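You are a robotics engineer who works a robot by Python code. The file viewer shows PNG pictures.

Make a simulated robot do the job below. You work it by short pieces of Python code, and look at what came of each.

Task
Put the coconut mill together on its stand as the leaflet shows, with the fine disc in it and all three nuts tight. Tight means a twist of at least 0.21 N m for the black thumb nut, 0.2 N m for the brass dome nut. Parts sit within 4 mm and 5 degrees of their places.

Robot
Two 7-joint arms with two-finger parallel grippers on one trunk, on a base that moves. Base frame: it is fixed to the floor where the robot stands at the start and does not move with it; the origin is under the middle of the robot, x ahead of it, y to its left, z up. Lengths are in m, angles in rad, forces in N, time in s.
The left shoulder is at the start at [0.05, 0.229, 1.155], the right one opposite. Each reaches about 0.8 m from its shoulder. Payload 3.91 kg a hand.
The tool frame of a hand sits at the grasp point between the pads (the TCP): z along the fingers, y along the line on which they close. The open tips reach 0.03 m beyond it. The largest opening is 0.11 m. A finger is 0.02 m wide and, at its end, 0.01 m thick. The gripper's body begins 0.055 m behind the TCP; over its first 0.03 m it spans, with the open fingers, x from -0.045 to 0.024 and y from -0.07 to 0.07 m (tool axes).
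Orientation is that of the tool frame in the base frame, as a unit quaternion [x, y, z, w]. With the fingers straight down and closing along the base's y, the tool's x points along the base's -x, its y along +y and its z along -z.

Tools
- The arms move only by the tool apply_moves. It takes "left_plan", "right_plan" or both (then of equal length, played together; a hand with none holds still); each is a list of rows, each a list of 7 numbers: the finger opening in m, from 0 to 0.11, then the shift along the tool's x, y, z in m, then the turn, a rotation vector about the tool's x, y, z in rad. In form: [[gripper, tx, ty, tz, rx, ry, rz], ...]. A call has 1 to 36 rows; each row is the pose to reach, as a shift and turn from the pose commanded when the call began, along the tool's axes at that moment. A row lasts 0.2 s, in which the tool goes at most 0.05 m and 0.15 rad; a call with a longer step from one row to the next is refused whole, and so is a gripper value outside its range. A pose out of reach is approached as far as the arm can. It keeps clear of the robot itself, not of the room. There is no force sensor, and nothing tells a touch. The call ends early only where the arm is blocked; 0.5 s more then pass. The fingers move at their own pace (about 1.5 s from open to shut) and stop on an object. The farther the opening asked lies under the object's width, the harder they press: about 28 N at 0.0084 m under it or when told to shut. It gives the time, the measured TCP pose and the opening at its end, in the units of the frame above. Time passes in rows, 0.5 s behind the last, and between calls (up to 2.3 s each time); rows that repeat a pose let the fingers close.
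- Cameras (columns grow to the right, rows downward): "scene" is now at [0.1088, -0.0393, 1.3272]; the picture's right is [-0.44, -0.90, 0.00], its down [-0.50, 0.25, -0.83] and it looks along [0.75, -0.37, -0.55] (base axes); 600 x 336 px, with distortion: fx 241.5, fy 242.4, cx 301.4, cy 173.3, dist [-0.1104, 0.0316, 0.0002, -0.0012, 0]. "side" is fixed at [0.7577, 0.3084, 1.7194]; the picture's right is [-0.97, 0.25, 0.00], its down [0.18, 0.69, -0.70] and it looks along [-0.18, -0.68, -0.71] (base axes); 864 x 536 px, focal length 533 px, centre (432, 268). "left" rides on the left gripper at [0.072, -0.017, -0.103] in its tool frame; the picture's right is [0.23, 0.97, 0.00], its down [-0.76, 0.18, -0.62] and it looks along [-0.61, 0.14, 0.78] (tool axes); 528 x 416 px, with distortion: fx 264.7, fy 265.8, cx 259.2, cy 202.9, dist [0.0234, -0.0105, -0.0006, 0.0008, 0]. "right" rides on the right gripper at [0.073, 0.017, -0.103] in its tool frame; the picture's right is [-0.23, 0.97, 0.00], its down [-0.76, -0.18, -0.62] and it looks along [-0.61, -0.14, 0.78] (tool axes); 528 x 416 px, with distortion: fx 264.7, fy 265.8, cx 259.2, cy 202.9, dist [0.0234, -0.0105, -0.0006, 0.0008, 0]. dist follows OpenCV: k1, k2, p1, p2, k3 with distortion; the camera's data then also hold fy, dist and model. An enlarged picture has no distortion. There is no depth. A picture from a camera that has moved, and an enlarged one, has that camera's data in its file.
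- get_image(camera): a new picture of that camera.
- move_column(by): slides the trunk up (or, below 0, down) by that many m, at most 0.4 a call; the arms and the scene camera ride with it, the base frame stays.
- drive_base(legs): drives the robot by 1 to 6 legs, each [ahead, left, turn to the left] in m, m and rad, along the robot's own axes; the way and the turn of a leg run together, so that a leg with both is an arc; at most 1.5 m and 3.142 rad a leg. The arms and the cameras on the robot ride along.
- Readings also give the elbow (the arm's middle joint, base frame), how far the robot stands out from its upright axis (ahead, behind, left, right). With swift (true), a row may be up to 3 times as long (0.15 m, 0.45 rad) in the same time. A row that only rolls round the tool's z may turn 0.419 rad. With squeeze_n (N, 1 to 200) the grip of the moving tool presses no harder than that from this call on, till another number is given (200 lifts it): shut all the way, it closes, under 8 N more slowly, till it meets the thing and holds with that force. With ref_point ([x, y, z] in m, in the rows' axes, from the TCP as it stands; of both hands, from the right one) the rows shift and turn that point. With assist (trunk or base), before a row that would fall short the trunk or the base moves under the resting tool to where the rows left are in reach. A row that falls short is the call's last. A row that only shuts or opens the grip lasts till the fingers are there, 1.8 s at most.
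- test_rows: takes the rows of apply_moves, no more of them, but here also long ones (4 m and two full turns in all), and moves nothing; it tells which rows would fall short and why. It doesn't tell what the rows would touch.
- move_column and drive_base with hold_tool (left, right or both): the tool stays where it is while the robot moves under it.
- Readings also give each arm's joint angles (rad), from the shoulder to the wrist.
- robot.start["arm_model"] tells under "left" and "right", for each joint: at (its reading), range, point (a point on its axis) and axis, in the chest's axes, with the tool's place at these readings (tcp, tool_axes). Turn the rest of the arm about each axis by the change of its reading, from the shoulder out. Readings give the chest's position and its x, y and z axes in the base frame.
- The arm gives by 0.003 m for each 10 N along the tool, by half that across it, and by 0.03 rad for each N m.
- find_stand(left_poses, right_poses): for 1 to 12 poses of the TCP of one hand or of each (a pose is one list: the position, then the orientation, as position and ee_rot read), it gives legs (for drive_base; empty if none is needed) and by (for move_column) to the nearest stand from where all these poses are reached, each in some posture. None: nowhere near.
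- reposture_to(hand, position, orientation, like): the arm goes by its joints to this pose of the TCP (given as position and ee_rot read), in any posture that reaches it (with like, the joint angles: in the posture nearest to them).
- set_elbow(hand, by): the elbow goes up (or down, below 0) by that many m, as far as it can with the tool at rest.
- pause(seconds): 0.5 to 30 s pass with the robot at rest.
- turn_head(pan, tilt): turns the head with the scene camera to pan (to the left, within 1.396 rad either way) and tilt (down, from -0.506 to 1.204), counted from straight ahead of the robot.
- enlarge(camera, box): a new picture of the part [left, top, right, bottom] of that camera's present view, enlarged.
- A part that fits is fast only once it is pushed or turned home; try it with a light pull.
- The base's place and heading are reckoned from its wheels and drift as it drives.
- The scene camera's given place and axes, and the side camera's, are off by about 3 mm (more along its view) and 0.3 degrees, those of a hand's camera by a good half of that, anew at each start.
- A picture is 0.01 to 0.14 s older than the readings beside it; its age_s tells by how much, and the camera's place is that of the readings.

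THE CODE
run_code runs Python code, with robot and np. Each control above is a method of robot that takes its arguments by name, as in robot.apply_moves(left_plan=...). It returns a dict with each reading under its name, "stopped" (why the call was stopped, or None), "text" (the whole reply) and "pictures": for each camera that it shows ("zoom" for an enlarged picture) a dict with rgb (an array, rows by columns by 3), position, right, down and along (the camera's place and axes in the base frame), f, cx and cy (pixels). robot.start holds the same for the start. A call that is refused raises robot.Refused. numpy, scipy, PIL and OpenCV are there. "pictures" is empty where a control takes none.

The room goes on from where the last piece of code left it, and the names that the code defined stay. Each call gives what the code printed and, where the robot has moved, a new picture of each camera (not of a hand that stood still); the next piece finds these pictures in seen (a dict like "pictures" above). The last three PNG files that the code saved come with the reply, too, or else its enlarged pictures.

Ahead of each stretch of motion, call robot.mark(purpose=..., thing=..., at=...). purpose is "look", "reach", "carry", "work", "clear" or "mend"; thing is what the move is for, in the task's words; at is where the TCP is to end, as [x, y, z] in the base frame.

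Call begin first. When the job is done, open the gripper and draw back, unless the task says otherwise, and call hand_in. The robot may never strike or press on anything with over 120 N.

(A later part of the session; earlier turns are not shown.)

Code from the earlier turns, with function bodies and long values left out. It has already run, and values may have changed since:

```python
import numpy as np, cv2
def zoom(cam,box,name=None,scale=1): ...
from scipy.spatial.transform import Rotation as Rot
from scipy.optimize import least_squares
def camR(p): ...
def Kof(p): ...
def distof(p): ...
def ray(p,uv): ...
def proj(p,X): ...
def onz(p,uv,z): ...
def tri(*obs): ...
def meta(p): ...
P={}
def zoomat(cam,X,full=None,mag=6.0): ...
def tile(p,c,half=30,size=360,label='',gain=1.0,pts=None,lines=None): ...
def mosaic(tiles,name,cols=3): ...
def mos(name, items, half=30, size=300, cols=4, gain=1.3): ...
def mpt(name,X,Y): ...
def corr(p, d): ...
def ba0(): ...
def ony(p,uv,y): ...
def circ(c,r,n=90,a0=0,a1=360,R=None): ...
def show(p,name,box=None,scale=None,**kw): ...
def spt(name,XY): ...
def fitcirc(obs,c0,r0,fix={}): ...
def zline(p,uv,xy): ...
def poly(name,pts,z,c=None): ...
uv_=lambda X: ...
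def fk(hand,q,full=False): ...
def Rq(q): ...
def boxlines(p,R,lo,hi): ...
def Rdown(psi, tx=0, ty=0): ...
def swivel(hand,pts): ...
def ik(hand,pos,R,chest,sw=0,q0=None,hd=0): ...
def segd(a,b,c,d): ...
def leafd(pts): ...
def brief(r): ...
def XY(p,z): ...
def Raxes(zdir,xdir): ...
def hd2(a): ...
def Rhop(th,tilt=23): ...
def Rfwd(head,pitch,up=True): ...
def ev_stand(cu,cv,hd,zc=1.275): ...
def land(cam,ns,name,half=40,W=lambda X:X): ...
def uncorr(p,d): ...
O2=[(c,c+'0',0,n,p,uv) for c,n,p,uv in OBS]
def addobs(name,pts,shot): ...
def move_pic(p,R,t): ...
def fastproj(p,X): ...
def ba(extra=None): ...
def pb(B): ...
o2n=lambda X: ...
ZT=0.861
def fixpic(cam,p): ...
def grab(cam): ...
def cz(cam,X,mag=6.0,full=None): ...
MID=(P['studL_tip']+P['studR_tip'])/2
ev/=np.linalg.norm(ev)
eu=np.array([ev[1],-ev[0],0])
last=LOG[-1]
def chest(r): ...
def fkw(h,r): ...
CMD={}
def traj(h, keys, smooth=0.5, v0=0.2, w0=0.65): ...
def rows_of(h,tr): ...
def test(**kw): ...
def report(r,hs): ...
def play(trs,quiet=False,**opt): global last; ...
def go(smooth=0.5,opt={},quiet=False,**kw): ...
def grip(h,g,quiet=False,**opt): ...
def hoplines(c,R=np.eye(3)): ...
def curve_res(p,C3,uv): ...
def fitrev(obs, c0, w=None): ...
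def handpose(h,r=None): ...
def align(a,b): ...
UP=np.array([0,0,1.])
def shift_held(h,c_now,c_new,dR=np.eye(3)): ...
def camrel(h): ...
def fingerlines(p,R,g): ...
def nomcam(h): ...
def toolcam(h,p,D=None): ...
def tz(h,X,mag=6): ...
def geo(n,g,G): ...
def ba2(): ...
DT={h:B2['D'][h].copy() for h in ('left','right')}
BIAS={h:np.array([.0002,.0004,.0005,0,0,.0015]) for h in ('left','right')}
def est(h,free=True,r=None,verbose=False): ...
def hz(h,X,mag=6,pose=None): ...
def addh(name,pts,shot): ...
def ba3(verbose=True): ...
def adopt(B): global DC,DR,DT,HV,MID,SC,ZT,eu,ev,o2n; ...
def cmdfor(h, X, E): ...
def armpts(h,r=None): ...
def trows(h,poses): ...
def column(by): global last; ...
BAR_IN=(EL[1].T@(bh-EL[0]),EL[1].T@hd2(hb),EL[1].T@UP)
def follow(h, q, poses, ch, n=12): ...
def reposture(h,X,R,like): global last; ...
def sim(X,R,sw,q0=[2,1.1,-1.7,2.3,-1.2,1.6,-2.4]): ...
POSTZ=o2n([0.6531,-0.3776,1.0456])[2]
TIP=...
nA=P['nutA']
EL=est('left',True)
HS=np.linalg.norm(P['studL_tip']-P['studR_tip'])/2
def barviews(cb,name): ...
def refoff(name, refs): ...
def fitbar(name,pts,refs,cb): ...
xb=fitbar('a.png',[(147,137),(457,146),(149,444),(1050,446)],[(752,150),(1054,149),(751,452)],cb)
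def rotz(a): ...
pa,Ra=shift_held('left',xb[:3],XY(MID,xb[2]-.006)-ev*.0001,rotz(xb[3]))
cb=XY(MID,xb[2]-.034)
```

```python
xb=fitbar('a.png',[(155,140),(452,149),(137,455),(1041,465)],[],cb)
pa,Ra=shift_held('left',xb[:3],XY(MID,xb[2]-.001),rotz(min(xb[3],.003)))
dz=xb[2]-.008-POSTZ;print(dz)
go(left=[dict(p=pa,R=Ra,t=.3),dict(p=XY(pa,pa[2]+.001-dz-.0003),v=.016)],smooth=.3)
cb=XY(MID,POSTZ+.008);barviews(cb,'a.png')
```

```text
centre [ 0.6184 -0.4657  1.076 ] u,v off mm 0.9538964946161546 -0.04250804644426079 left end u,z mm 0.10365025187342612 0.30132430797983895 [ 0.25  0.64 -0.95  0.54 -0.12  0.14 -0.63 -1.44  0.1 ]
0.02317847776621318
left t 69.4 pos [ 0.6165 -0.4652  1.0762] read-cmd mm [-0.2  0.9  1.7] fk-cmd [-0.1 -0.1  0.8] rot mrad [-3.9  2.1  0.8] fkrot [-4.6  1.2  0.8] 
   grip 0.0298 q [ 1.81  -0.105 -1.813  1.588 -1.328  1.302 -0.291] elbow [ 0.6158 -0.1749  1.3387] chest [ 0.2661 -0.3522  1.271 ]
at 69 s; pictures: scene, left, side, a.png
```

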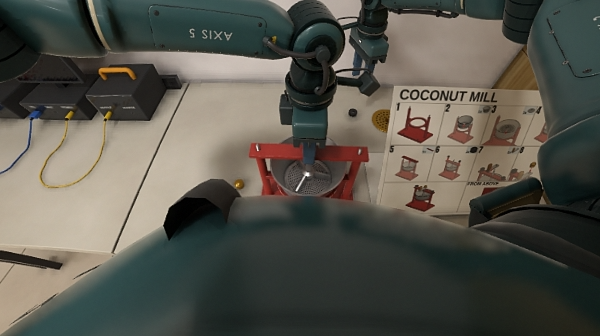

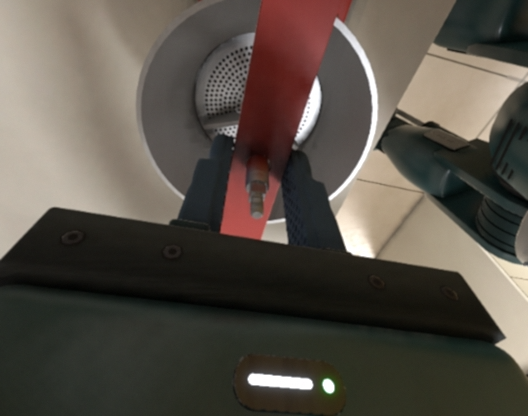

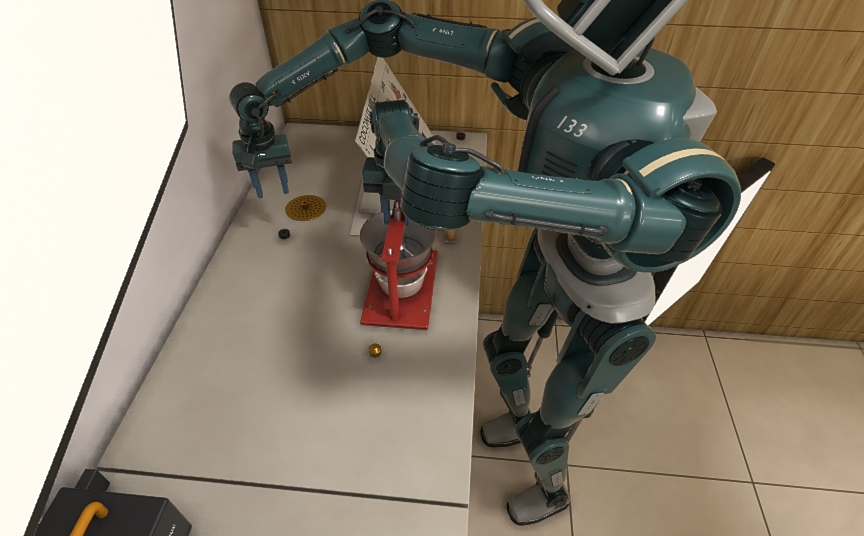

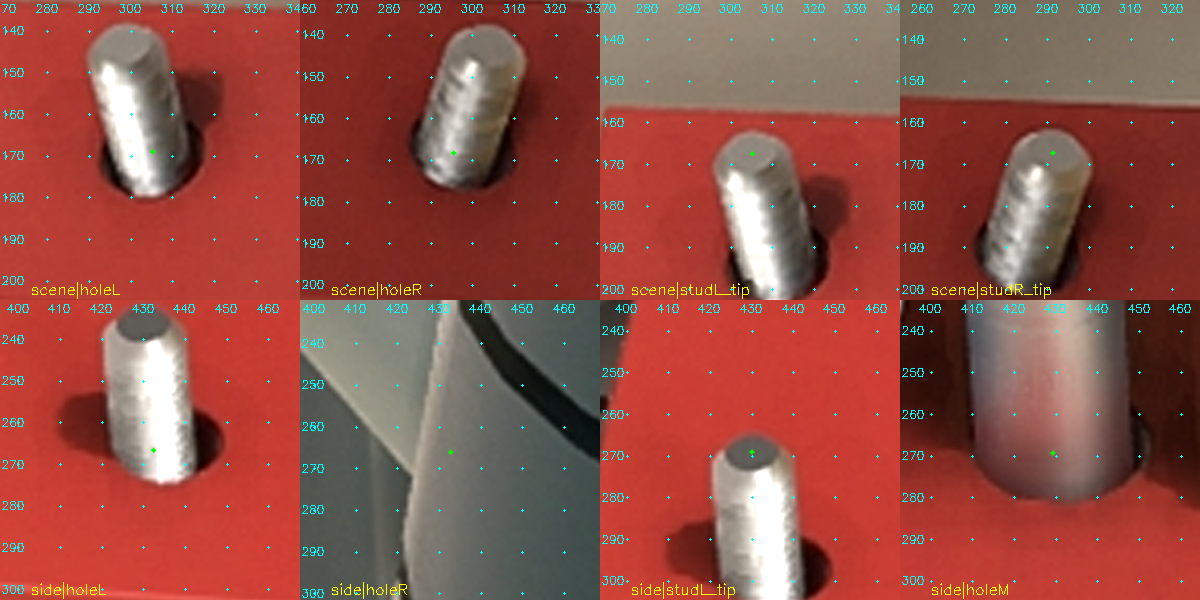

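```python
CH=np.array(last['chest position'])
qs=follow('right',last['right_joint angles'],[(XY(nA,.925),Rdown(90.2)),(XY(nA,.8925),Rdown(90.2))],CH,8)
for q in qs:
    pts=fk('right',q,True)[2]+CH;print(np.round(q,2),leafd(pts),swivel('right',pts))
p0=CMD['left'][0]
RPK=Rfwd(-75,3)
kl=[dict(p=XY(p0,1.15),v=.12),dict(p=[.625,-.36,1.17],R=Rfwd(-100,65),v=.2),dict(p=[.60,-.22,1.13],R=RPK,v=.2,g=.05)]
kr=[dict(p=XY(nA,.925)-[.001,0,0],v=.08)]
test(left=kl,right=kr)
qs=follow('left',last['left_joint angles'],[(k['p'],k.get('R',CMD['left'][1])) for k in kl],CH,10)
for q in qs:
    pts=fk('left',q,True)[2]+CH;print(np.round(q,2),pts[3],pts[5])
ER=est('right',True,verbose=True)
z=hz('right',nA,6,ER);show(z,'a.png',grid=False,gain=1.6,pts=proj(z,nA))
```

```text
[ 1.52  0.57 -2.14  0.86 -1.19  1.1  -1.36] 0.08302266354426233 30.666386625597056
[ 1.43  0.53 -2.12  0.77 -1.18  1.06 -1.4 ] 0.0601556886042159 31.51076857942479
19 rows: every row is in reach
[ 1.92 -0.08 -1.69  1.56 -1.21  1.43 -0.32] [ 0.6054 -0.1676  1.375 ] [ 0.6167 -0.4661  1.34  ]
[ 1.81  0.53 -1.6   1.99 -1.21  1.15 -0.31] [0.5862 0.0151 1.3372] [ 0.639  -0.2809  1.3422]
[ 0.61  1.42 -1.09  2.31  0.02  0.44 -2.07] [0.3606 0.1805 1.2236] [ 0.5509 -0.0367  1.1399]
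[[ 1.4  0.2  0.  -2.8  2.8  5. ]
 [ 1.1  0.6 -0.3 -3.7  2.1  5.3]
 [-0.   0.   2.3 -4.2  4.5  4.3]]
at 69 s; pictures: scene, side, a.png
```

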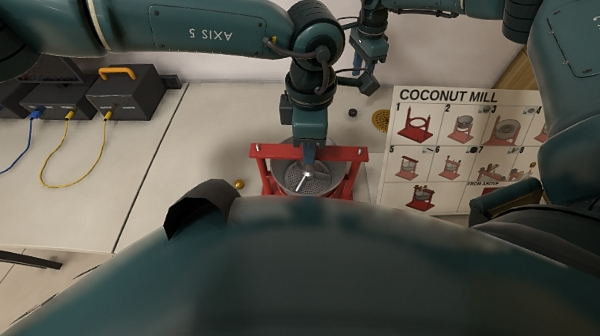

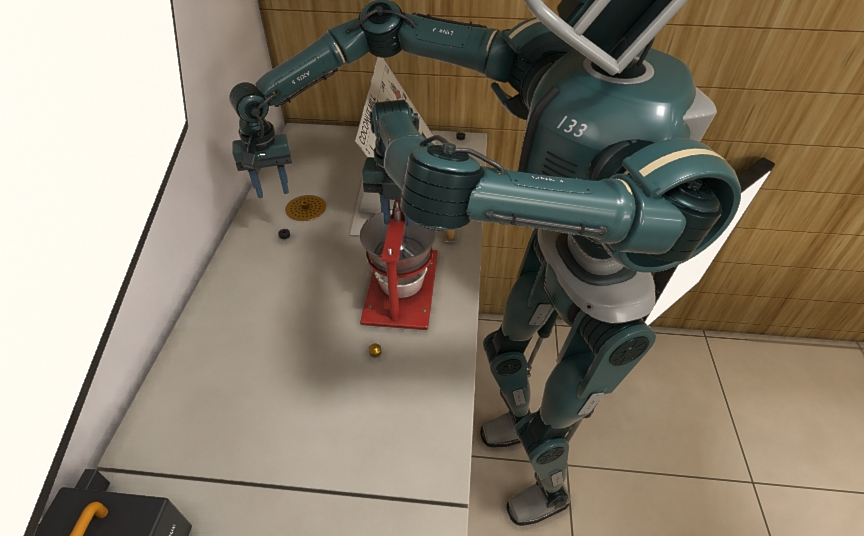

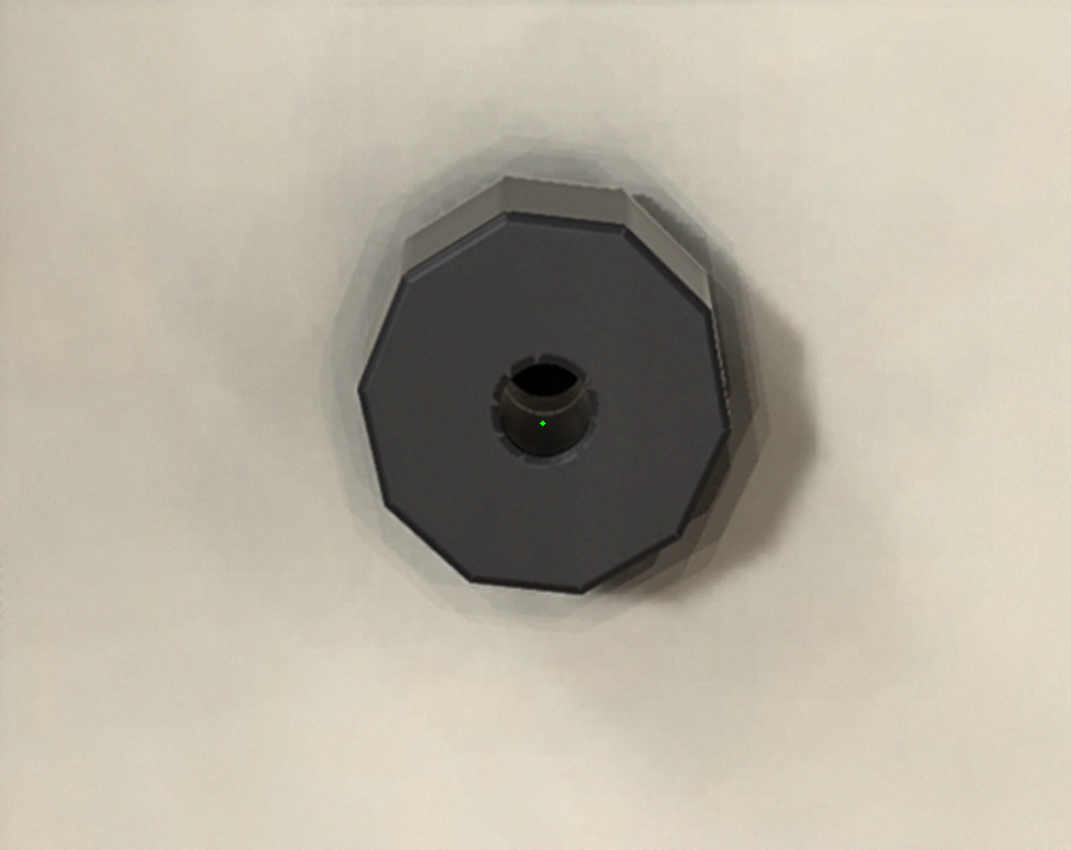

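```python
KN=XY(MID-eu*.0655,1.112)
for h,heads in (('right',(60,75,90)),('left',(-80,-95))):
  for hd_ in heads:
    for pit,up in ((3,True),(15,False),(30,False)):
        R=Rfwd(hd_,pit,up);X=KN-R[:,2]*.018
        for sw in (10,35):
            q,e,pts,s_=ik(h,X,R,CH,sw,q0=np.array([1.5,1.1,-1.6,2.2,-1.0,.5,0]))
            print(h,hd_,pit,up,'q',np.round(q,2),'e',round(e,1),'sw',round(s_),'leaf',round(leafd(pts),3),'wrist',np.round(pts[5],2),'elbow',np.round(pts[3],2))
```

```text
right 60 3 True q [-0.33  1.24 -0.41  2.51 -2.86 -0.14  0.49] e 15.5 sw -5 leaf 0.163 wrist [ 0.47 -0.63  1.11] elbow [ 0.3  -0.87  1.16]
right 60 3 True q [-0.29  1.27 -0.46  2.51 -2.67 -0.15  0.3 ] e 15.5 sw -3 leaf 0.163 wrist [ 0.47 -0.63  1.11] elbow [ 0.3  -0.87  1.17]
right 60 15 False q [ 0.94  1.45 -1.59  2.51  1.03  0.11 -0.02] e 35.9 sw 10 leaf 0.155 wrist [ 0.49 -0.63  1.14] elbow [ 0.36 -0.89  1.24]
right 60 15 False q [ 1.01  1.45 -1.66  2.51  1.07  0.11 -0.06] e 35.9 sw 11 leaf 0.155 wrist [ 0.49 -0.63  1.14] elbow [ 0.36 -0.89  1.24]
right 60 30 False q [ 0.47  1.31 -0.75  2.51 -1.66  0.55  2.95] e 49.7 sw -8 leaf 0.155 wrist [ 0.53 -0.62  1.2 ] elbow [ 0.37 -0.88  1.2 ]
right 60 30 False q [ 0.62  1.34 -0.91  2.51 -1.66  0.5   2.95] e 49.7 sw -5 leaf 0.155 wrist [ 0.53 -0.62  1.2 ] elbow [ 0.38 -0.88  1.21]
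right 75 3 True q [ 0.73  1.44 -1.4   2.45  0.29  0.34 -2.5 ] e 0.0 sw 10 leaf 0.139 wrist [ 0.5  -0.64  1.12] elbow [ 0.36 -0.89  1.23]
right 75 3 True q [ 1.83  1.34 -2.57  2.45  0.8   0.45 -2.97] e 0.0 sw 23 leaf 0.139 wrist [ 0.5  -0.64  1.12] elbow [ 0.4  -0.88  1.28]
right 75 15 False q [ 0.3   1.43 -0.78  2.51 -0.87  0.28  1.92] e 3.1 sw 2 leaf 0.154 wrist [ 0.51 -0.64  1.16] elbow [ 0.35 -0.89  1.22]
right 75 15 False q [ 2.01  1.39 -2.57  2.51  0.28  0.19  0.82] e 3.2 sw 17 leaf 0.154 wrist [ 0.51 -0.64  1.16] elbow [ 0.38 -0.88  1.28]
right 75 30 False q [ 0.6   1.34 -0.83  2.51 -1.42  0.6   2.66] e 16.5 sw -6 leaf 0.158 wrist [ 0.53 -0.62  1.21] elbow [ 0.38 -0.88  1.21]
right 75 30 False q [ 0.89  1.38 -1.14  2.51 -1.37  0.53  2.64] e 16.5 sw -2 leaf 0.158 wrist [ 0.53 -0.62  1.21] elbow [ 0.38 -0.88  1.23]
right 90 3 True q [ 1.14  1.35 -1.7   2.28 -0.03  0.61 -2.11] e 0.0 sw 10 leaf 0.093 wrist [ 0.56 -0.65  1.12] elbow [ 0.39 -0.88  1.23]
right 90 3 True q [ 1.9   1.2  -2.57  2.28  0.44  0.67 -2.55] e 0.0 sw 27 leaf 0.093 wrist [ 0.56 -0.65  1.12] elbow [ 0.44 -0.87  1.29]
right 90 15 False q [ 1.5   1.37 -1.93  2.36 -0.35  0.51  1.44] e 0.0 sw 10 leaf 0.11 wrist [ 0.56 -0.64  1.17] elbow [ 0.4  -0.88  1.26]
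right 90 15 False q [ 2.06  1.24 -2.57  2.36  0.08  0.48  1.04] e 0.0 sw 22 leaf 0.11 wrist [ 0.56 -0.64  1.17] elbow [ 0.42 -0.87  1.31]
right 90 30 False q [ 1.86  1.31 -2.12  2.43 -0.85  0.51  2.08] e 0.0 sw 10 leaf 0.141 wrist [ 0.56 -0.62  1.22] elbow [ 0.41 -0.88  1.29]
right 90 30 False q [ 2.25  1.19 -2.57  2.43 -0.5   0.4   1.77] e 0.0 sw 21 leaf 0.141 wrist [ 0.56 -0.62  1.22] elbow [ 0.42 -0.86  1.34]
left -80 3 True q [ 1.46  0.59 -2.09  2.33 -1.01 -0.53 -0.96] e 0.0 sw 10 leaf 0.412 wrist [ 0.52 -0.24  1.12] elbow [0.58 0.04 1.23]
left -80 3 True q [ 1.8   0.34 -2.43  2.33 -1.09 -0.88 -0.65] e 0.0 sw 35 leaf 0.412 wrist [ 0.52 -0.24  1.12] elbow [ 0.61 -0.03  1.32]
left -80 15 False q [ 1.55  0.59 -2.01  2.39 -0.34 -0.44  1.69] e 0.0 sw 10 leaf 0.418 wrist [ 0.52 -0.24  1.17] elbow [0.58 0.03 1.26]
left -80 15 False q [ 1.92  0.36 -2.36  2.39 -0.77 -0.67  2.36] e 0.0 sw 35 leaf 0.418 wrist [ 0.52 -0.24  1.17] elbow [ 0.6  -0.03  1.36]
left -80 30 False q [ 1.65  0.54 -1.88  2.4   0.51 -0.53  1.09] e 0.0 sw 10 leaf 0.413 wrist [ 0.52 -0.27  1.22] elbow [0.59 0.02 1.29]
left -80 30 False q [ 2.05  0.35 -2.23  2.4  -0.14 -0.44  1.98] e 0.0 sw 35 leaf 0.413 wrist [ 0.52 -0.27  1.22] elbow [ 0.59 -0.03  1.4 ]
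left -95 3 True q [ 1.46  0.63 -2.01  2.18  1.12  0.3  -3.08] e 0.0 sw 10 leaf 0.407 wrist [ 0.57 -0.24  1.12] elbow [0.57 0.04 1.23]
left -95 3 True q [ 1.81  0.4  -2.4   2.18  1.51  0.68 -3.29] e 0.0 sw 35 leaf 0.407 wrist [ 0.57 -0.24  1.12] elbow [ 0.6  -0.01  1.32]
left -95 15 False q [ 1.55  0.63 -1.95  2.24  1.16  0.03  0.15] e 0.0 sw 10 leaf 0.41 wrist [ 0.57 -0.24  1.17] elbow [0.58 0.04 1.26]
left -95 15 False q [ 1.92  0.41 -2.34  2.24  1.64  0.43 -0.15] e 0.0 sw 35 leaf 0.41 wrist [ 0.57 -0.24  1.17] elbow [ 0.59 -0.01  1.36]
left -95 30 False q [ 1.65  0.57 -1.86  2.26 -1.77  0.29  3.25] e 0.0 sw 10 leaf 0.403 wrist [ 0.57 -0.26  1.22] elbow [0.59 0.03 1.29]
left -95 30 False q [ 1.94  0.46 -2.14  2.26 -2.86  0.04  4.47] e 0.0 sw 28 leaf 0.403 wrist [ 0.57 -0.26  1.22] elbow [ 0.59 -0.    1.36]
at 69 s; pictures: none, as the robot has not moved
```

```python
p,uv=spt('a.png',(544,408));O2.append(('right','right7e',1,'nutA',uncorr(p,DT['right']),uv));nAm=onz(p,uv,nA[2]);print(nAm)
V=onz(*spt('a.png',[(359,389),(404,277),(507,214),(624,228),(711,310),(727,432),(680,537),(583,593),(471,581),(384,504)]),nA[2]-.0003);d=V[:,:2]-V[:,:2].mean(0);print(V.mean(0),np.linalg.norm(d,axis=1).mean(),np.degrees(np.arctan2(d[:,1],d[:,0]))%36)
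robot.mark(purpose='clear',thing='bar',at=[.59,-.235,1.13])
grip('left',.05,quiet=True)
RPK=Rfwd(-77,3)
kl=[dict(p=XY(p0,1.15),v=.12),dict(p=[.62,-.36,1.17],R=Rfwd(-100,65),v=.2),dict(p=[.59,-.235,1.13],R=RPK,v=.2,g=.05)]
kr=[dict(p=cmdfor('right',XY(V.mean(0),.925),ER),v=.08)]
test(left=kl,right=kr)
go(left=kl,right=kr)
print('leaf',leafd(armpts('right')),'swivel',swivel('right',armpts('right')))
```

```text
[ 0.8538 -0.6941  0.8758]
[ 0.8538 -0.6943  0.8755] 0.013830558616032348 [17.1057 17.0535 16.8143 17.2506 17.5629 16.6792 17.1459 17.6138 17.3274 16.7895]
19 rows: every row is in reach
left t 74.1 pos [ 0.5897 -0.2328  1.1299] read-cmd mm [-0.3  2.2 -0.1] fk-cmd [ 0.5  1.1 -0.2] rot mrad [ 0.2 -2.   3.6] fkrot [-0.1 -2.4  3.6] 
   grip 0.0497 q [ 0.534  1.374 -1.012  2.334 -0.103  0.417 -1.976] elbow [0.3614 0.1795 1.2089] chest [ 0.266  -0.3523  1.2711]
right t 74.1 pos [ 0.8527 -0.694   0.9241] read-cmd mm [-0.5  0.8 -0.4] fk-cmd [-0.3  0.4 -1.4] rot mrad [-2.8  2.8  5. ] fkrot [-2.3  3.4  3. ] 
   grip 0.0443 q [ 1.513  0.571 -2.14   0.864 -1.192  1.096 -1.36 ] elbow [ 0.5861 -0.7338  1.2434] chest [ 0.266  -0.3523  1.2711]
leaf 0.08230220422356356 swivel 30.918048755795077
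at 74 s; pictures: scene, right, left, side
```

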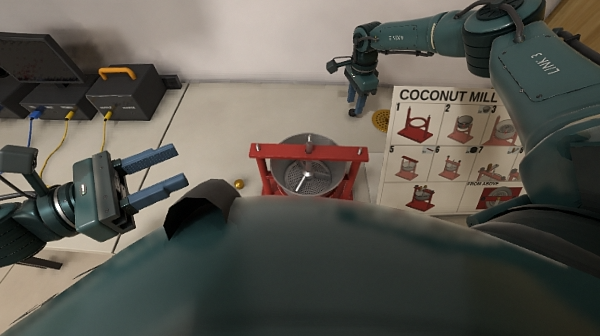

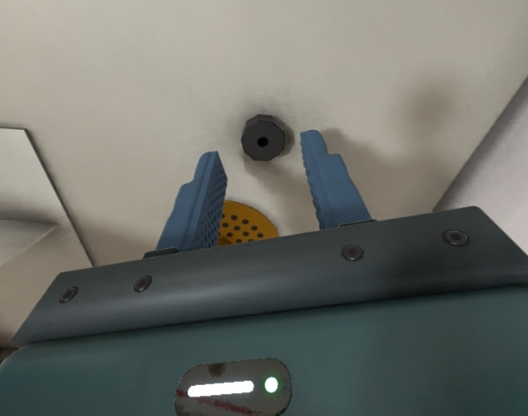

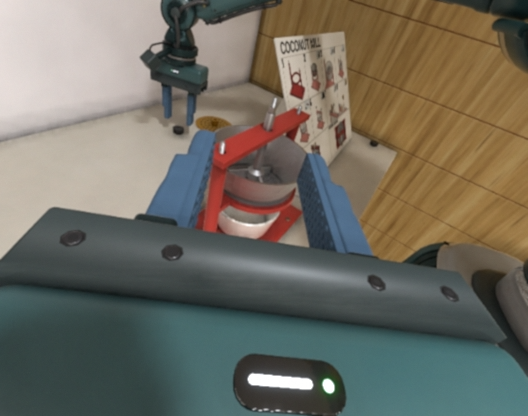

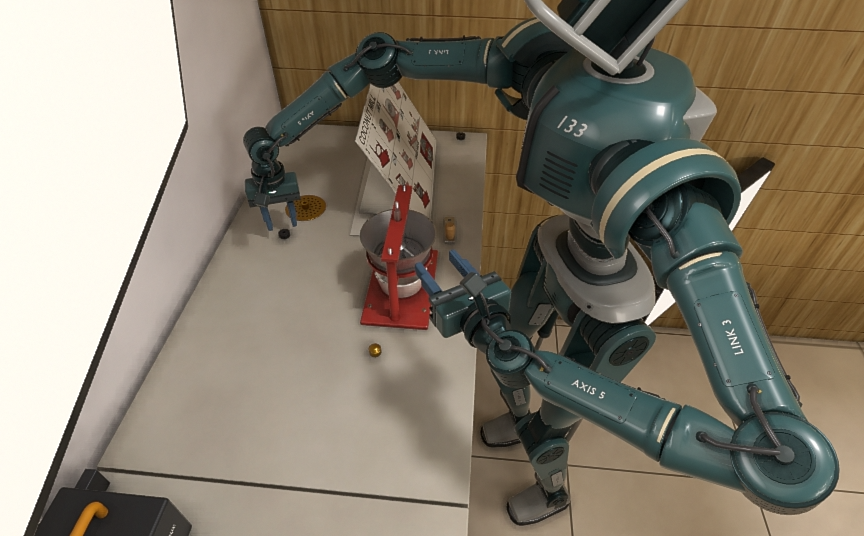

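```python
EL=est('left',True);ER=est('right',True,verbose=True)
z=hz('left',[.62,-.75,1.17],3,EL);pts=armpts('right')
show(z,'a.png',grid=False,gain=1.5,lines=[proj(z,np.linspace(pts[3],pts[5],10))])
z=hz('right',nA,6,ER);show(z,'b.png',grid=False,gain=1.6,pts=proj(z,nA))
z=cz('side',[.62,-.73,1.2],4);show(z,'c.png',grid=False,gain=1.4,lines=[proj(z,np.linspace(pts[3],pts[5],10)),proj(z,[P['leaf TL'],P['leaf TR']])]+[proj(z,[pts[3]+(pts[5]-pts[3])*f+[0,0,-.04],pts[3]+(pts[5]-pts[3])*f]) for f in (0,.15,.3)])
```

```text
[[-0.5  0.8 -0.4 -2.8  2.8  5. ]
 [-0.3  0.4 -1.4 -2.3  3.4  3. ]
 [ 0.7 -1.7  1.8 -4.5  2.7  4.4]]
at 74 s; pictures: a.png, b.png, c.png
```

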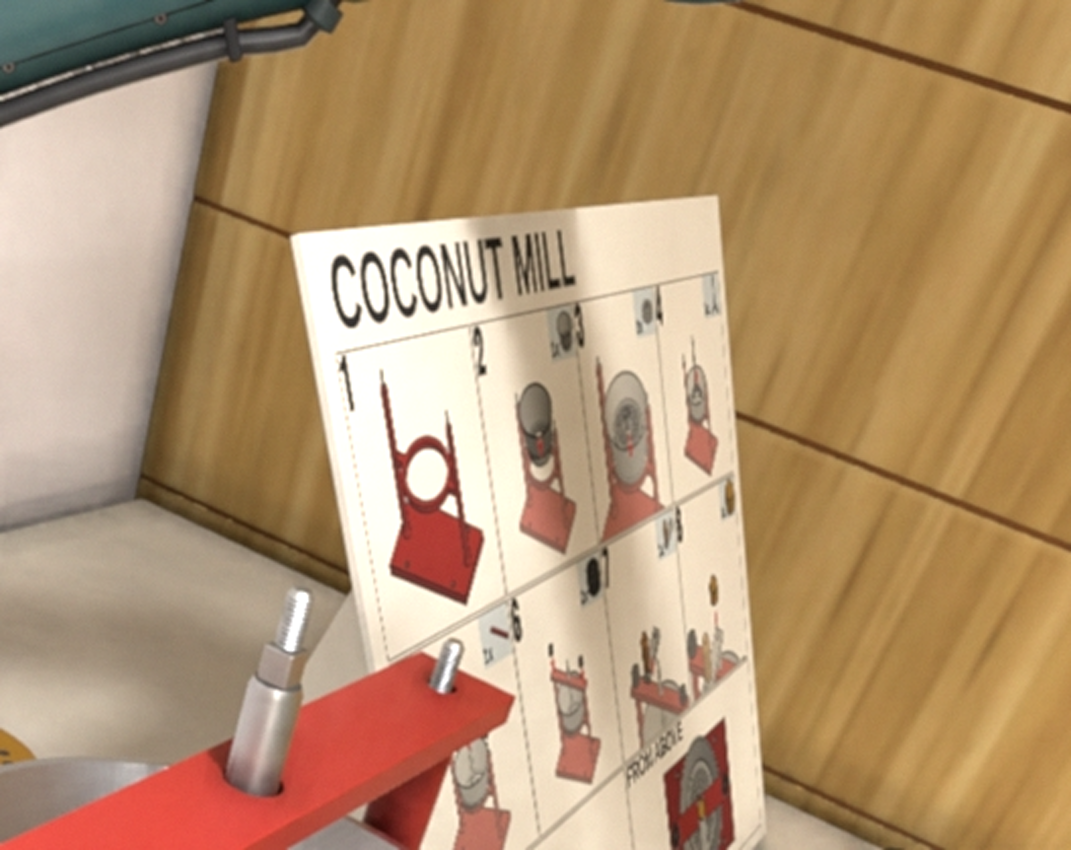

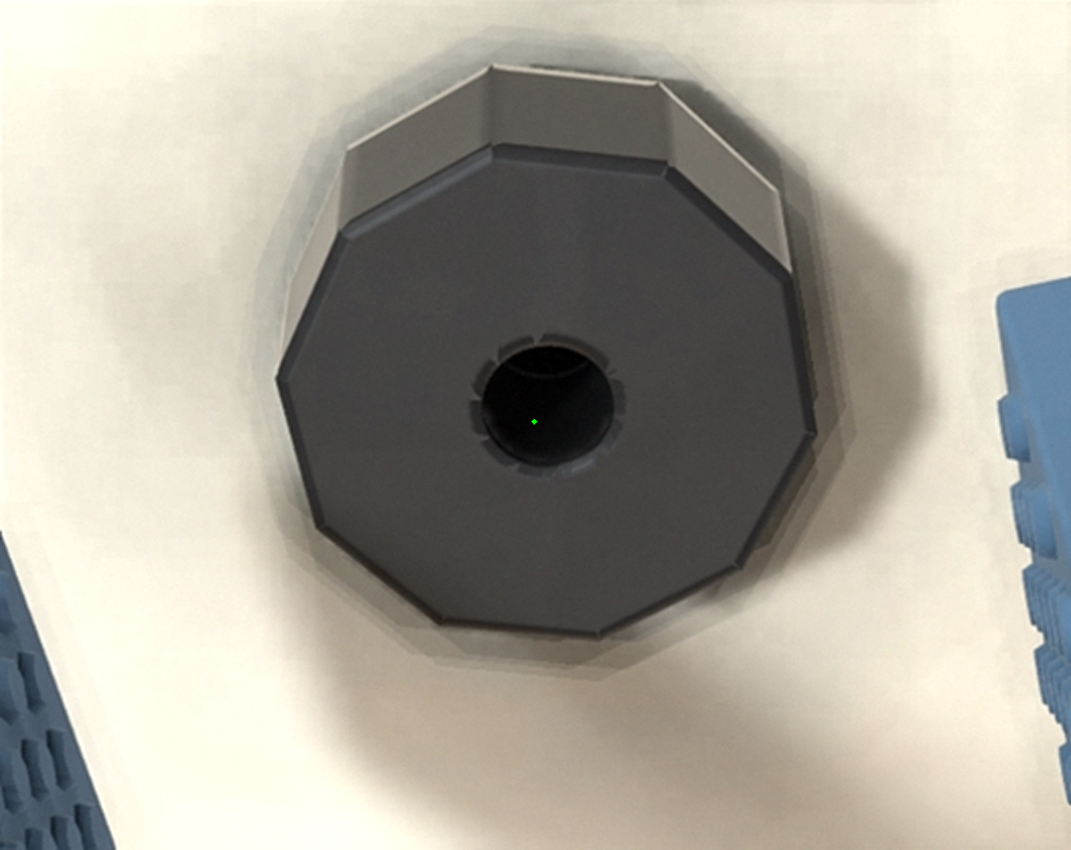

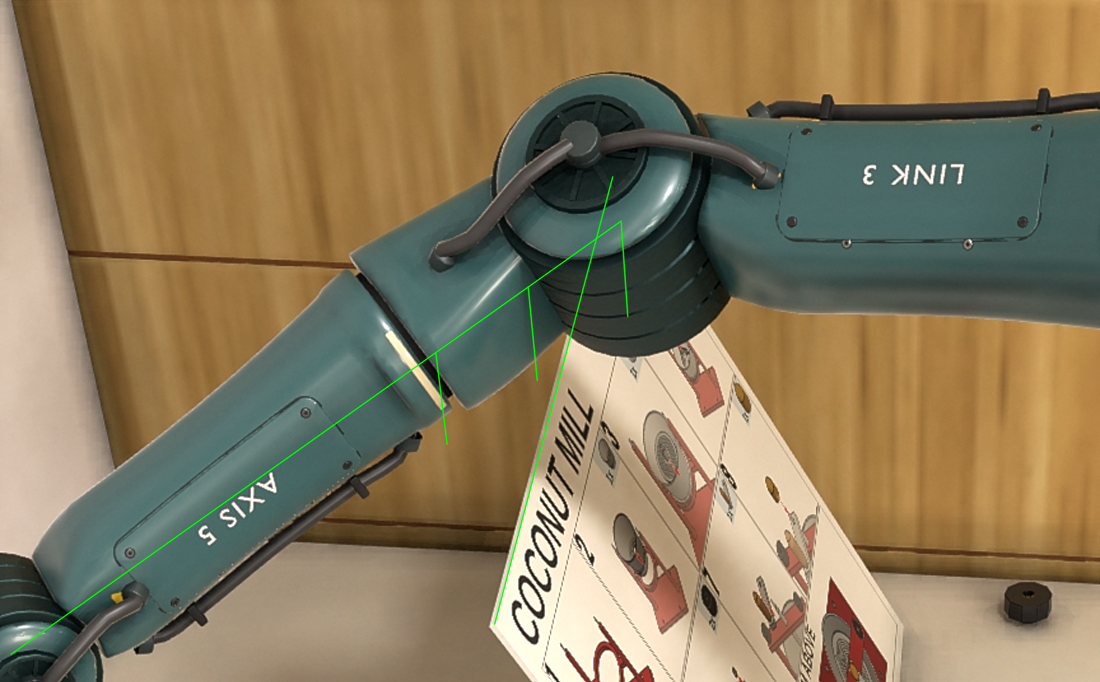

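```python
def fitngon(name,pts,z,n=10):
    V=onz(*spt(name,pts),z)
    s=least_squares(lambda x:np.linalg.norm(V[:,:2]-x[:2],axis=1)-x[2],np.r_[V.mean(0)[:2],.013]);c=s.x[:2]
    d=V[:,:2]-c;a=np.arctan2(d[:,1],d[:,0]);ph=np.degrees(np.angle(np.exp(1j*n*a).mean())/n)
    print('centre',c,'r',round(s.x[2],5),'vertex at',round(ph,2));return c,s.x[2],ph
c,r_,ph=fitngon('b.png',[(277,379),(340,233),(492,146),(668,163),(789,277),(815,434),(741,567),(601,636),(442,623),(317,526)],nA[2]-.0003)
p,uv=spt('b.png',(547,404));O2.append(('right','right8e',1,'nutA',uncorr(p,DT['right']),uv))
def level(h,E,psi):
    # command rotation that makes the true tool point straight down with heading psi
    Rt=Rdown(psi);return Rt@E[1].T@CMD[h][1]
PSA=ph+72+(36 if ph<0 else 0);print(PSA)
robot.mark(purpose='reach',thing='black thumb nut',at=XY(c,.893).tolist())
go(right=[dict(p=cmdfor('right',XY(c,ZT+.032),ER),R=level('right',ER,PSA),v=.05,g=.04)],smooth=.3)
grip('right',0.0)
print('leaf',leafd(armpts('right')))
ER=est('right',False,verbose=True)
z=hz('right',nA,6,ER);show(z,'b.png',grid=False,gain=1.8)
```

```text
centre [ 0.8543 -0.6945] r 0.01382 vertex at 17.27
89.26781823214907
right t 75.5 pos [ 0.8531 -0.6947  0.8926] read-cmd mm [-1.1 -0.   0. ] fk-cmd [ 0.5 -0.3 -0.8] rot mrad [3.6 2.  4.5] fkrot [3.3 2.4 4.9] 
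   grip 0.0406 q [ 1.426  0.527 -2.117  0.756 -1.173  1.063 -1.398] elbow [ 0.5901 -0.7201  1.2229] chest [ 0.2661 -0.3522  1.2711]
right t 76.5 pos [ 0.8532 -0.6946  0.8927] read-cmd mm [-1.   0.1  0.1] fk-cmd [ 0.5 -0.4 -0.8] rot mrad [3.6 2.  4.5] fkrot [3.3 2.4 4.9] 
   grip 0.0267 q [ 1.426  0.527 -2.117  0.756 -1.173  1.063 -1.398] elbow [ 0.5901 -0.7201  1.2229] chest [ 0.2661 -0.3523  1.2711]
leaf 0.05947122794433306
[[-1.   0.1  0.1  3.6  2.   4.5]
 [ 0.5 -0.4 -0.8  3.3  2.4  4.9]
 [-1.  -0.8  1.2  4.8  3.8  5. ]]
at 77 s; pictures: scene, right, side, b.png
```

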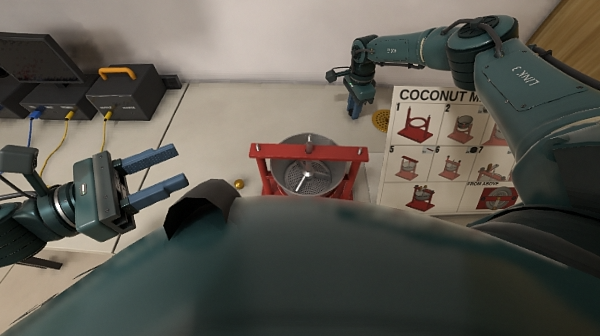

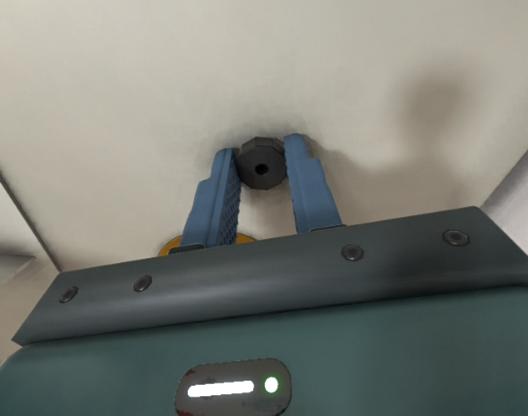

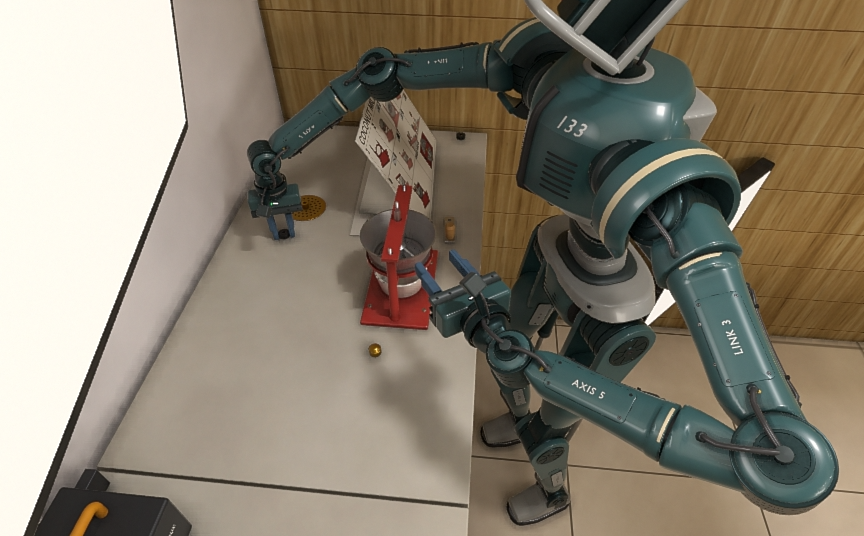

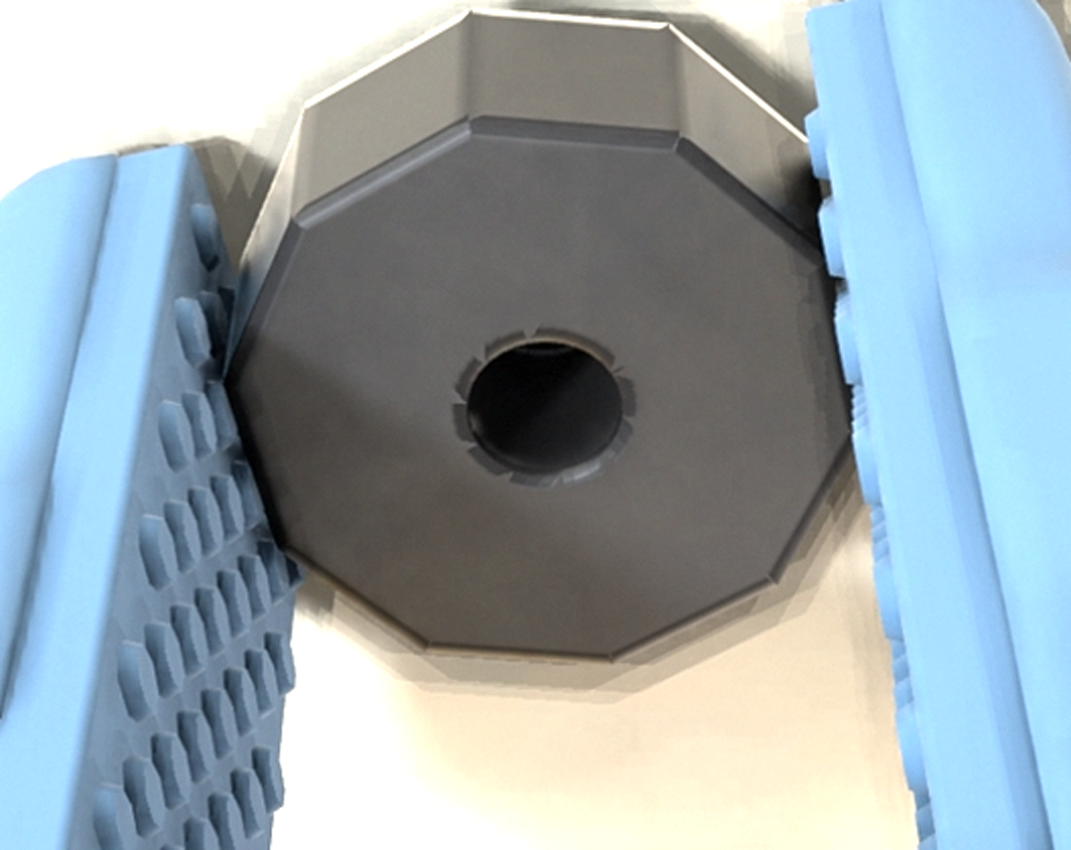

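```python
c,r_,ph=fitngon('b.png',[(226,383),(294,219),(470,117),(680,133),(779,583),(613,659),(424,650),(283,549)],nA[2]-.0003)
NUT_IN=ER[1].T@(XY(c,nA[2])-ER[0]);print('nut top in tool',NUT_IN)
BIAS['right'][:]=[0,0,.0002,0,.002,.003]
sL=P['studL_tip'];sR=P['studR_tip'];CH=np.array(last['chest position'])
qs=follow('right',last['right_joint angles'],[(XY(nA,1.03),Rdown(90)),([.77,-.57,1.15],Rdown(150)),(XY(sL,1.14),Rdown(230)),(XY(sL,1.103),Rdown(230))],CH,8)
for q in qs: print(np.round(q,2))
print('psi for j7=-2.88:',230+np.degrees(qs[-1][6]+2.88))
```

```text
centre [ 0.854  -0.6946] r 0.01394 vertex at 17.6
nut top in tool [0.0004 0.0003 0.0169]
[ 1.74  0.65 -2.13  1.02 -1.2   1.26 -1.29]
[ 2.02  0.7  -2.01  1.57 -1.23  1.44 -1.84]
[ 1.95  0.35 -1.79  1.87 -1.25  1.39 -2.57]
[ 1.89  0.34 -1.84  1.88 -1.33  1.33 -2.54]
psi for j7=-2.88: 249.2536640977401
at 77 s; pictures: none, as the robot has not moved
```

```python
PS=247;Rt=Rdown(PS);p0=CMD['right'][0]
tg=XY(sL,sL[2]+.005+.0319)-XY(Rt@NUT_IN,0)-BIAS['right'][:3]
kr=[dict(p=XY(p0,1.03),v=.15),dict(p=[.77,-.57,1.15],R=Rdown(160),v=.2,w=.7),dict(p=XY(tg,1.14),R=Rt,v=.2,w=.7),dict(p=tg,v=.07)]
test(right=kr)
robot.mark(purpose='carry',thing='black thumb nut',at=tg.tolist())
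go(right=kr)
ER=est('right',True,verbose=True);EL=est('left',True)
def nutviews(X,stud,name,half=80,cs=('scene','side','left'),gain=1.7):
    it=[]
    for c_ in cs:
        z=cz(c_,X) if c_ in('scene','side') else hz(c_,X,6,EL if c_=='left' else ER)
        it.append((c_+'|'+stud,z,proj(z,X),proj(z,[P[stud]])))
    mos(name,it,half=half,size=560,cols=2,gain=gain)
nutviews(sL+[0,0,.005],'studL_tip','a.png',cs=('scene','side','left','right'),half=90)
```

```text
30 rows: every row is in reach
right t 82.8 pos [ 0.6495 -0.3768  1.1026] read-cmd mm [-0.9  0.3  0.4] fk-cmd [ 0.6 -0.2 -0.3] rot mrad [ 4.4  0.5 -0. ] fkrot [ 4.  -0.7 -4. ] 
   grip 0.0267 q [ 1.885  0.346 -1.843  1.883 -1.333  1.328 -2.836] elbow [ 0.6027 -0.6656  1.3601] chest [ 0.2661 -0.3523  1.2713]
[[-0.9  0.3  0.4  4.4  0.5 -0. ]
 [ 0.6 -0.2 -0.3  4.  -0.7 -4. ]
 [ 0.3 -0.4  1.4  2.5 -1.5 -0.7]]
at 83 s; pictures: scene, right, side, a.png
```

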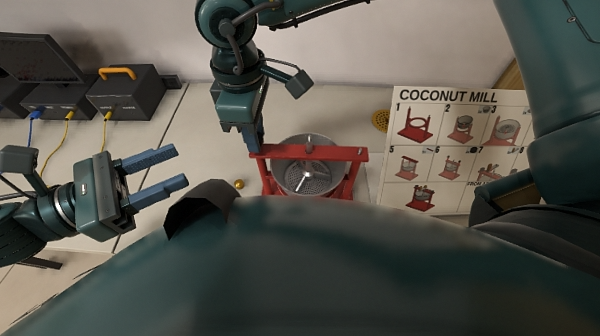

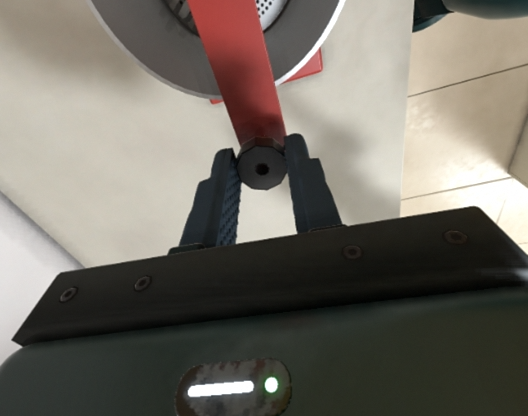

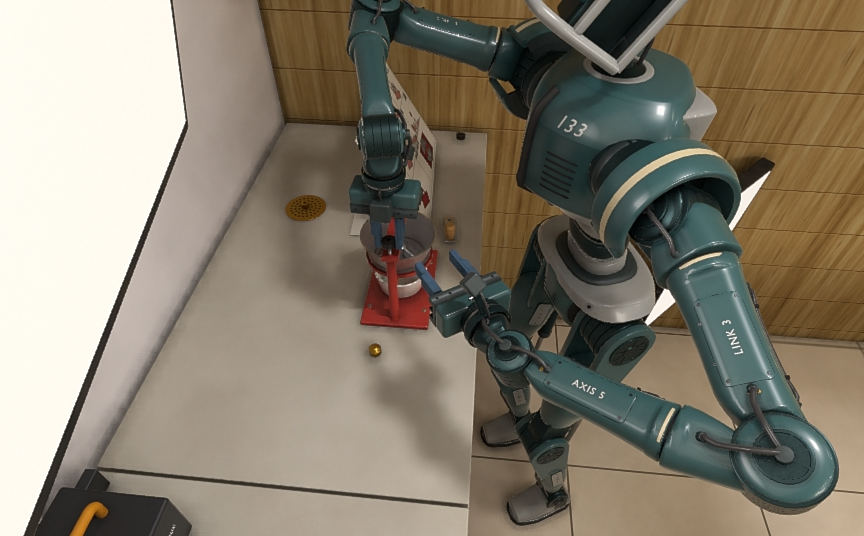

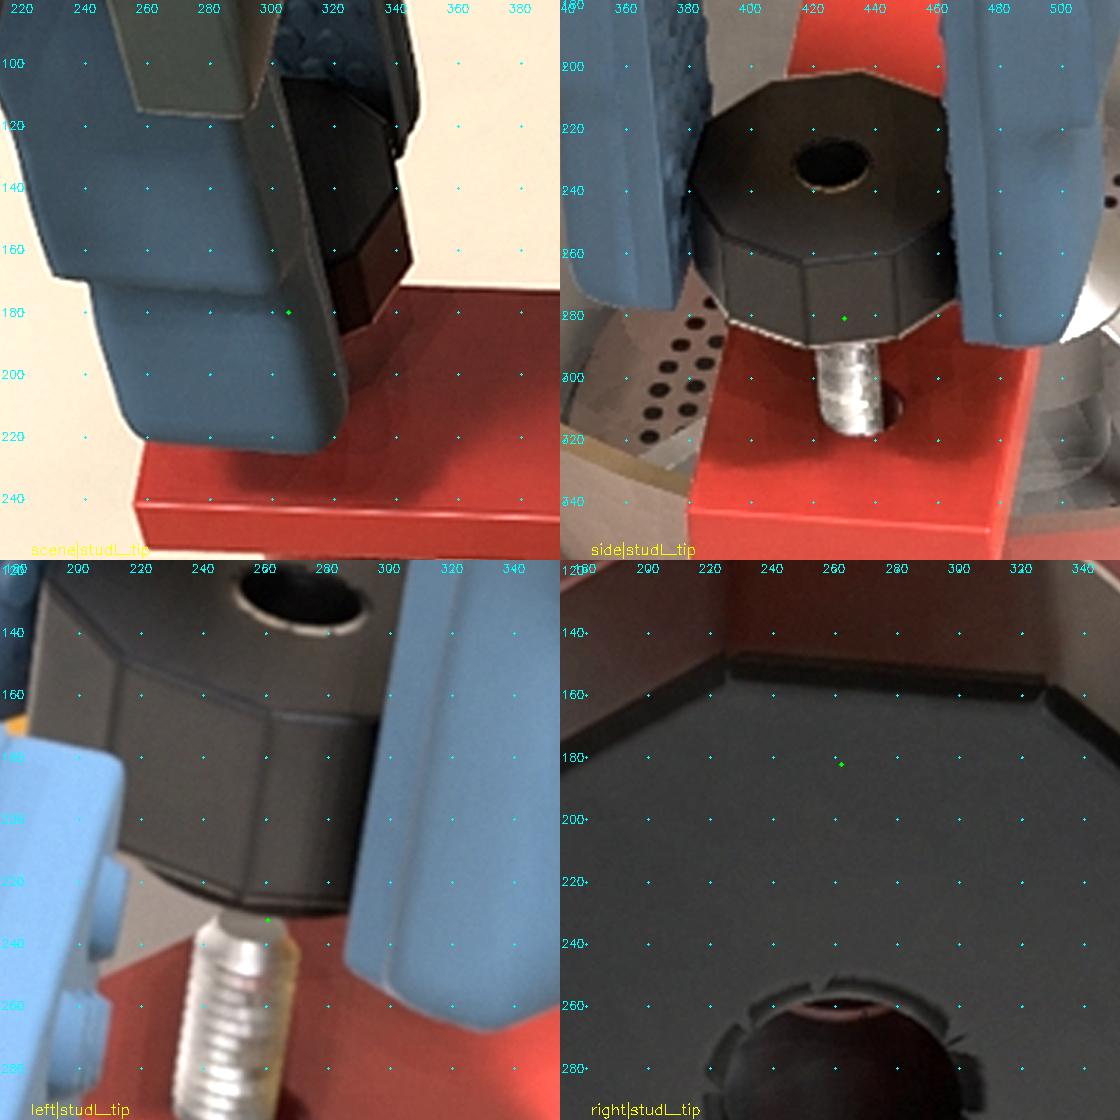

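```python
def meas(name,pts,refs,X0,zprior=None):
    off=refoff(name,refs) if refs else {};ob=[]
    for q in pts:
        l,p,uv=mpt(name,*q);c_=l.split('|')[0];ob.append((p,uv-off.get(c_,0)*p['f']))
    def res(x):
        r=[(proj(p,x)-uv)*np.linalg.norm(x-p['position'])/p['f']/.00015 for p,uv in ob]
        return np.r_[np.concatenate(r),0 if zprior is None else (x[2]-zprior)/.0006]
    s=least_squares(res,np.array(X0),x_scale=1e-3);print(s.x,np.round(s.fun,1));return s.x
nt=ER[0]+ER[1]@NUT_IN;print('by hand',nt,(nt-sL)*1000)
m=meas('a.png',[(831,165),(303,600)],[(249,928)],nt,nt[2]);print((m-sL)*1000)
```

```text
by hand [ 0.65   -0.3774  1.0857] [-0.0166 -0.0126 20.1798]
[ 0.65   -0.3775  1.0856] [ 0.6 -1.  -1.   0.6 -0.1]
[-0.0109 -0.1119 20.0984]
at 83 s; pictures: none, as the robot has not moved
```

```python
p0=CMD['right'][0]
go(right=[dict(p=p0+[0,.0001,-.0085],v=.012)],smooth=.3)
ER=est('right',False,verbose=True)
nutviews(sL+[0,0,.003],'studL_tip','a.png',cs=('side','left'),half=90)
```

```text
right t 84.1 pos [ 0.6508 -0.3761  1.0937] read-cmd mm [0.4 0.9 0. ] fk-cmd [ 0.2  0.  -1.1] rot mrad [ 2.8 -0.6 -0. ] fkrot [ 3.6 -0.8 -1.8] 
   grip 0.0267 q [ 1.869  0.342 -1.855  1.885 -1.353  1.314 -2.831] elbow [ 0.6037 -0.6648  1.3561] chest [ 0.2661 -0.3523  1.2713]
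[[ 0.4  0.9  0.   2.8 -0.6 -0. ]
 [ 0.2  0.  -1.1  3.6 -0.8 -1.8]
 [-1.3 -0.9  2.6  4.8  0.7 -1. ]]
at 84 s; pictures: scene, right, side, a.png
```

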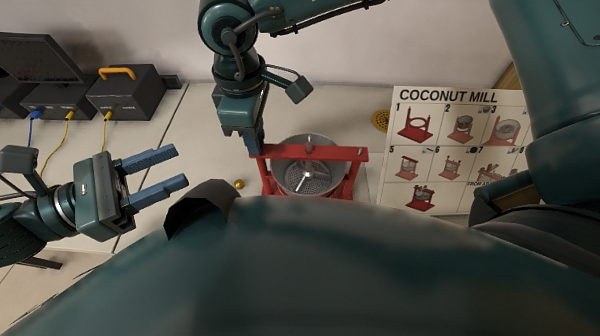

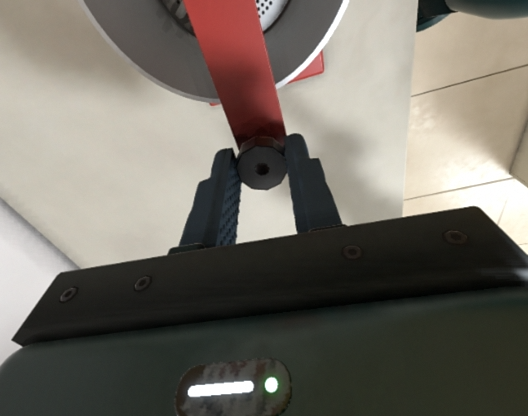

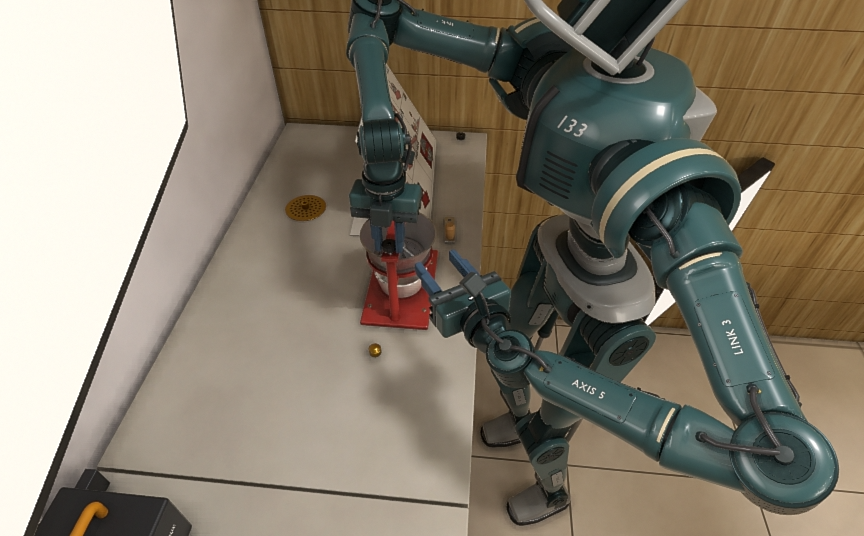

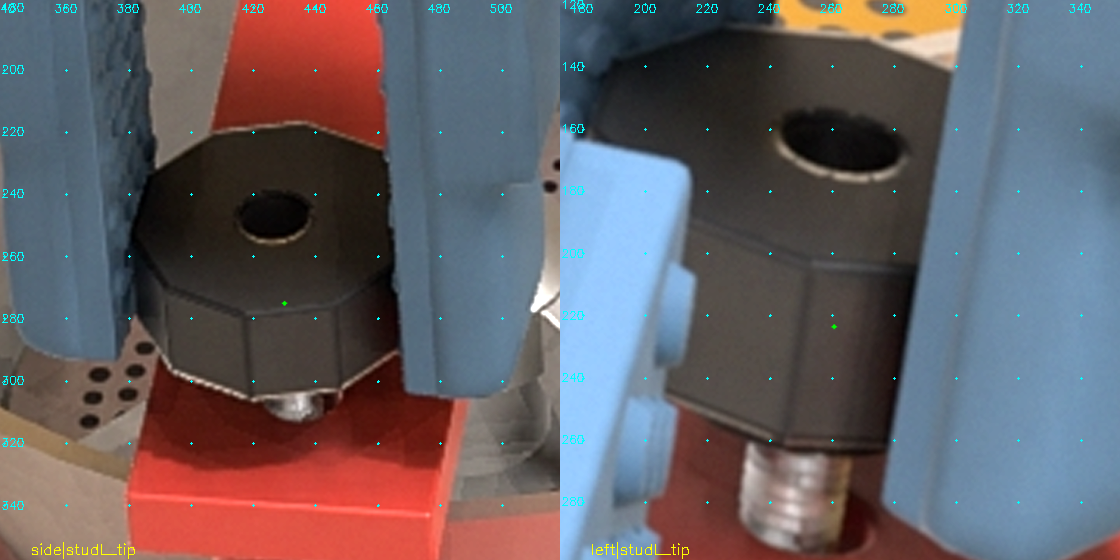

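```python
LOFF=np.array([-18,8])/(560/180)/1588.
def nutpos(name,pts,X0):
    ob=[]
    for q in pts:
        l,p,uv=mpt(name,*q);ob.append((p,uv-(LOFF*p['f'] if l.startswith('left') else 0)))
    zs=[zline(p,uv,X0[:2]) for p,uv in ob];print('z on axis',[(round(z[0][2],5),round(z[1]*1000,2)) for z in zs],'cmd nut top',round(CMD['right'][0][2]+.0002-NUT_IN[2],5))
    return np.mean([z[0][2] for z in zs])
nutpos('a.png',[(275,216),(841,144)],sL)
```

```text
z on axis [(np.float64(1.07693), np.float64(0.22)), (np.float64(1.07741), np.float64(0.23))] cmd nut top 1.07698
at 84 s; pictures: none, as the robot has not moved
```

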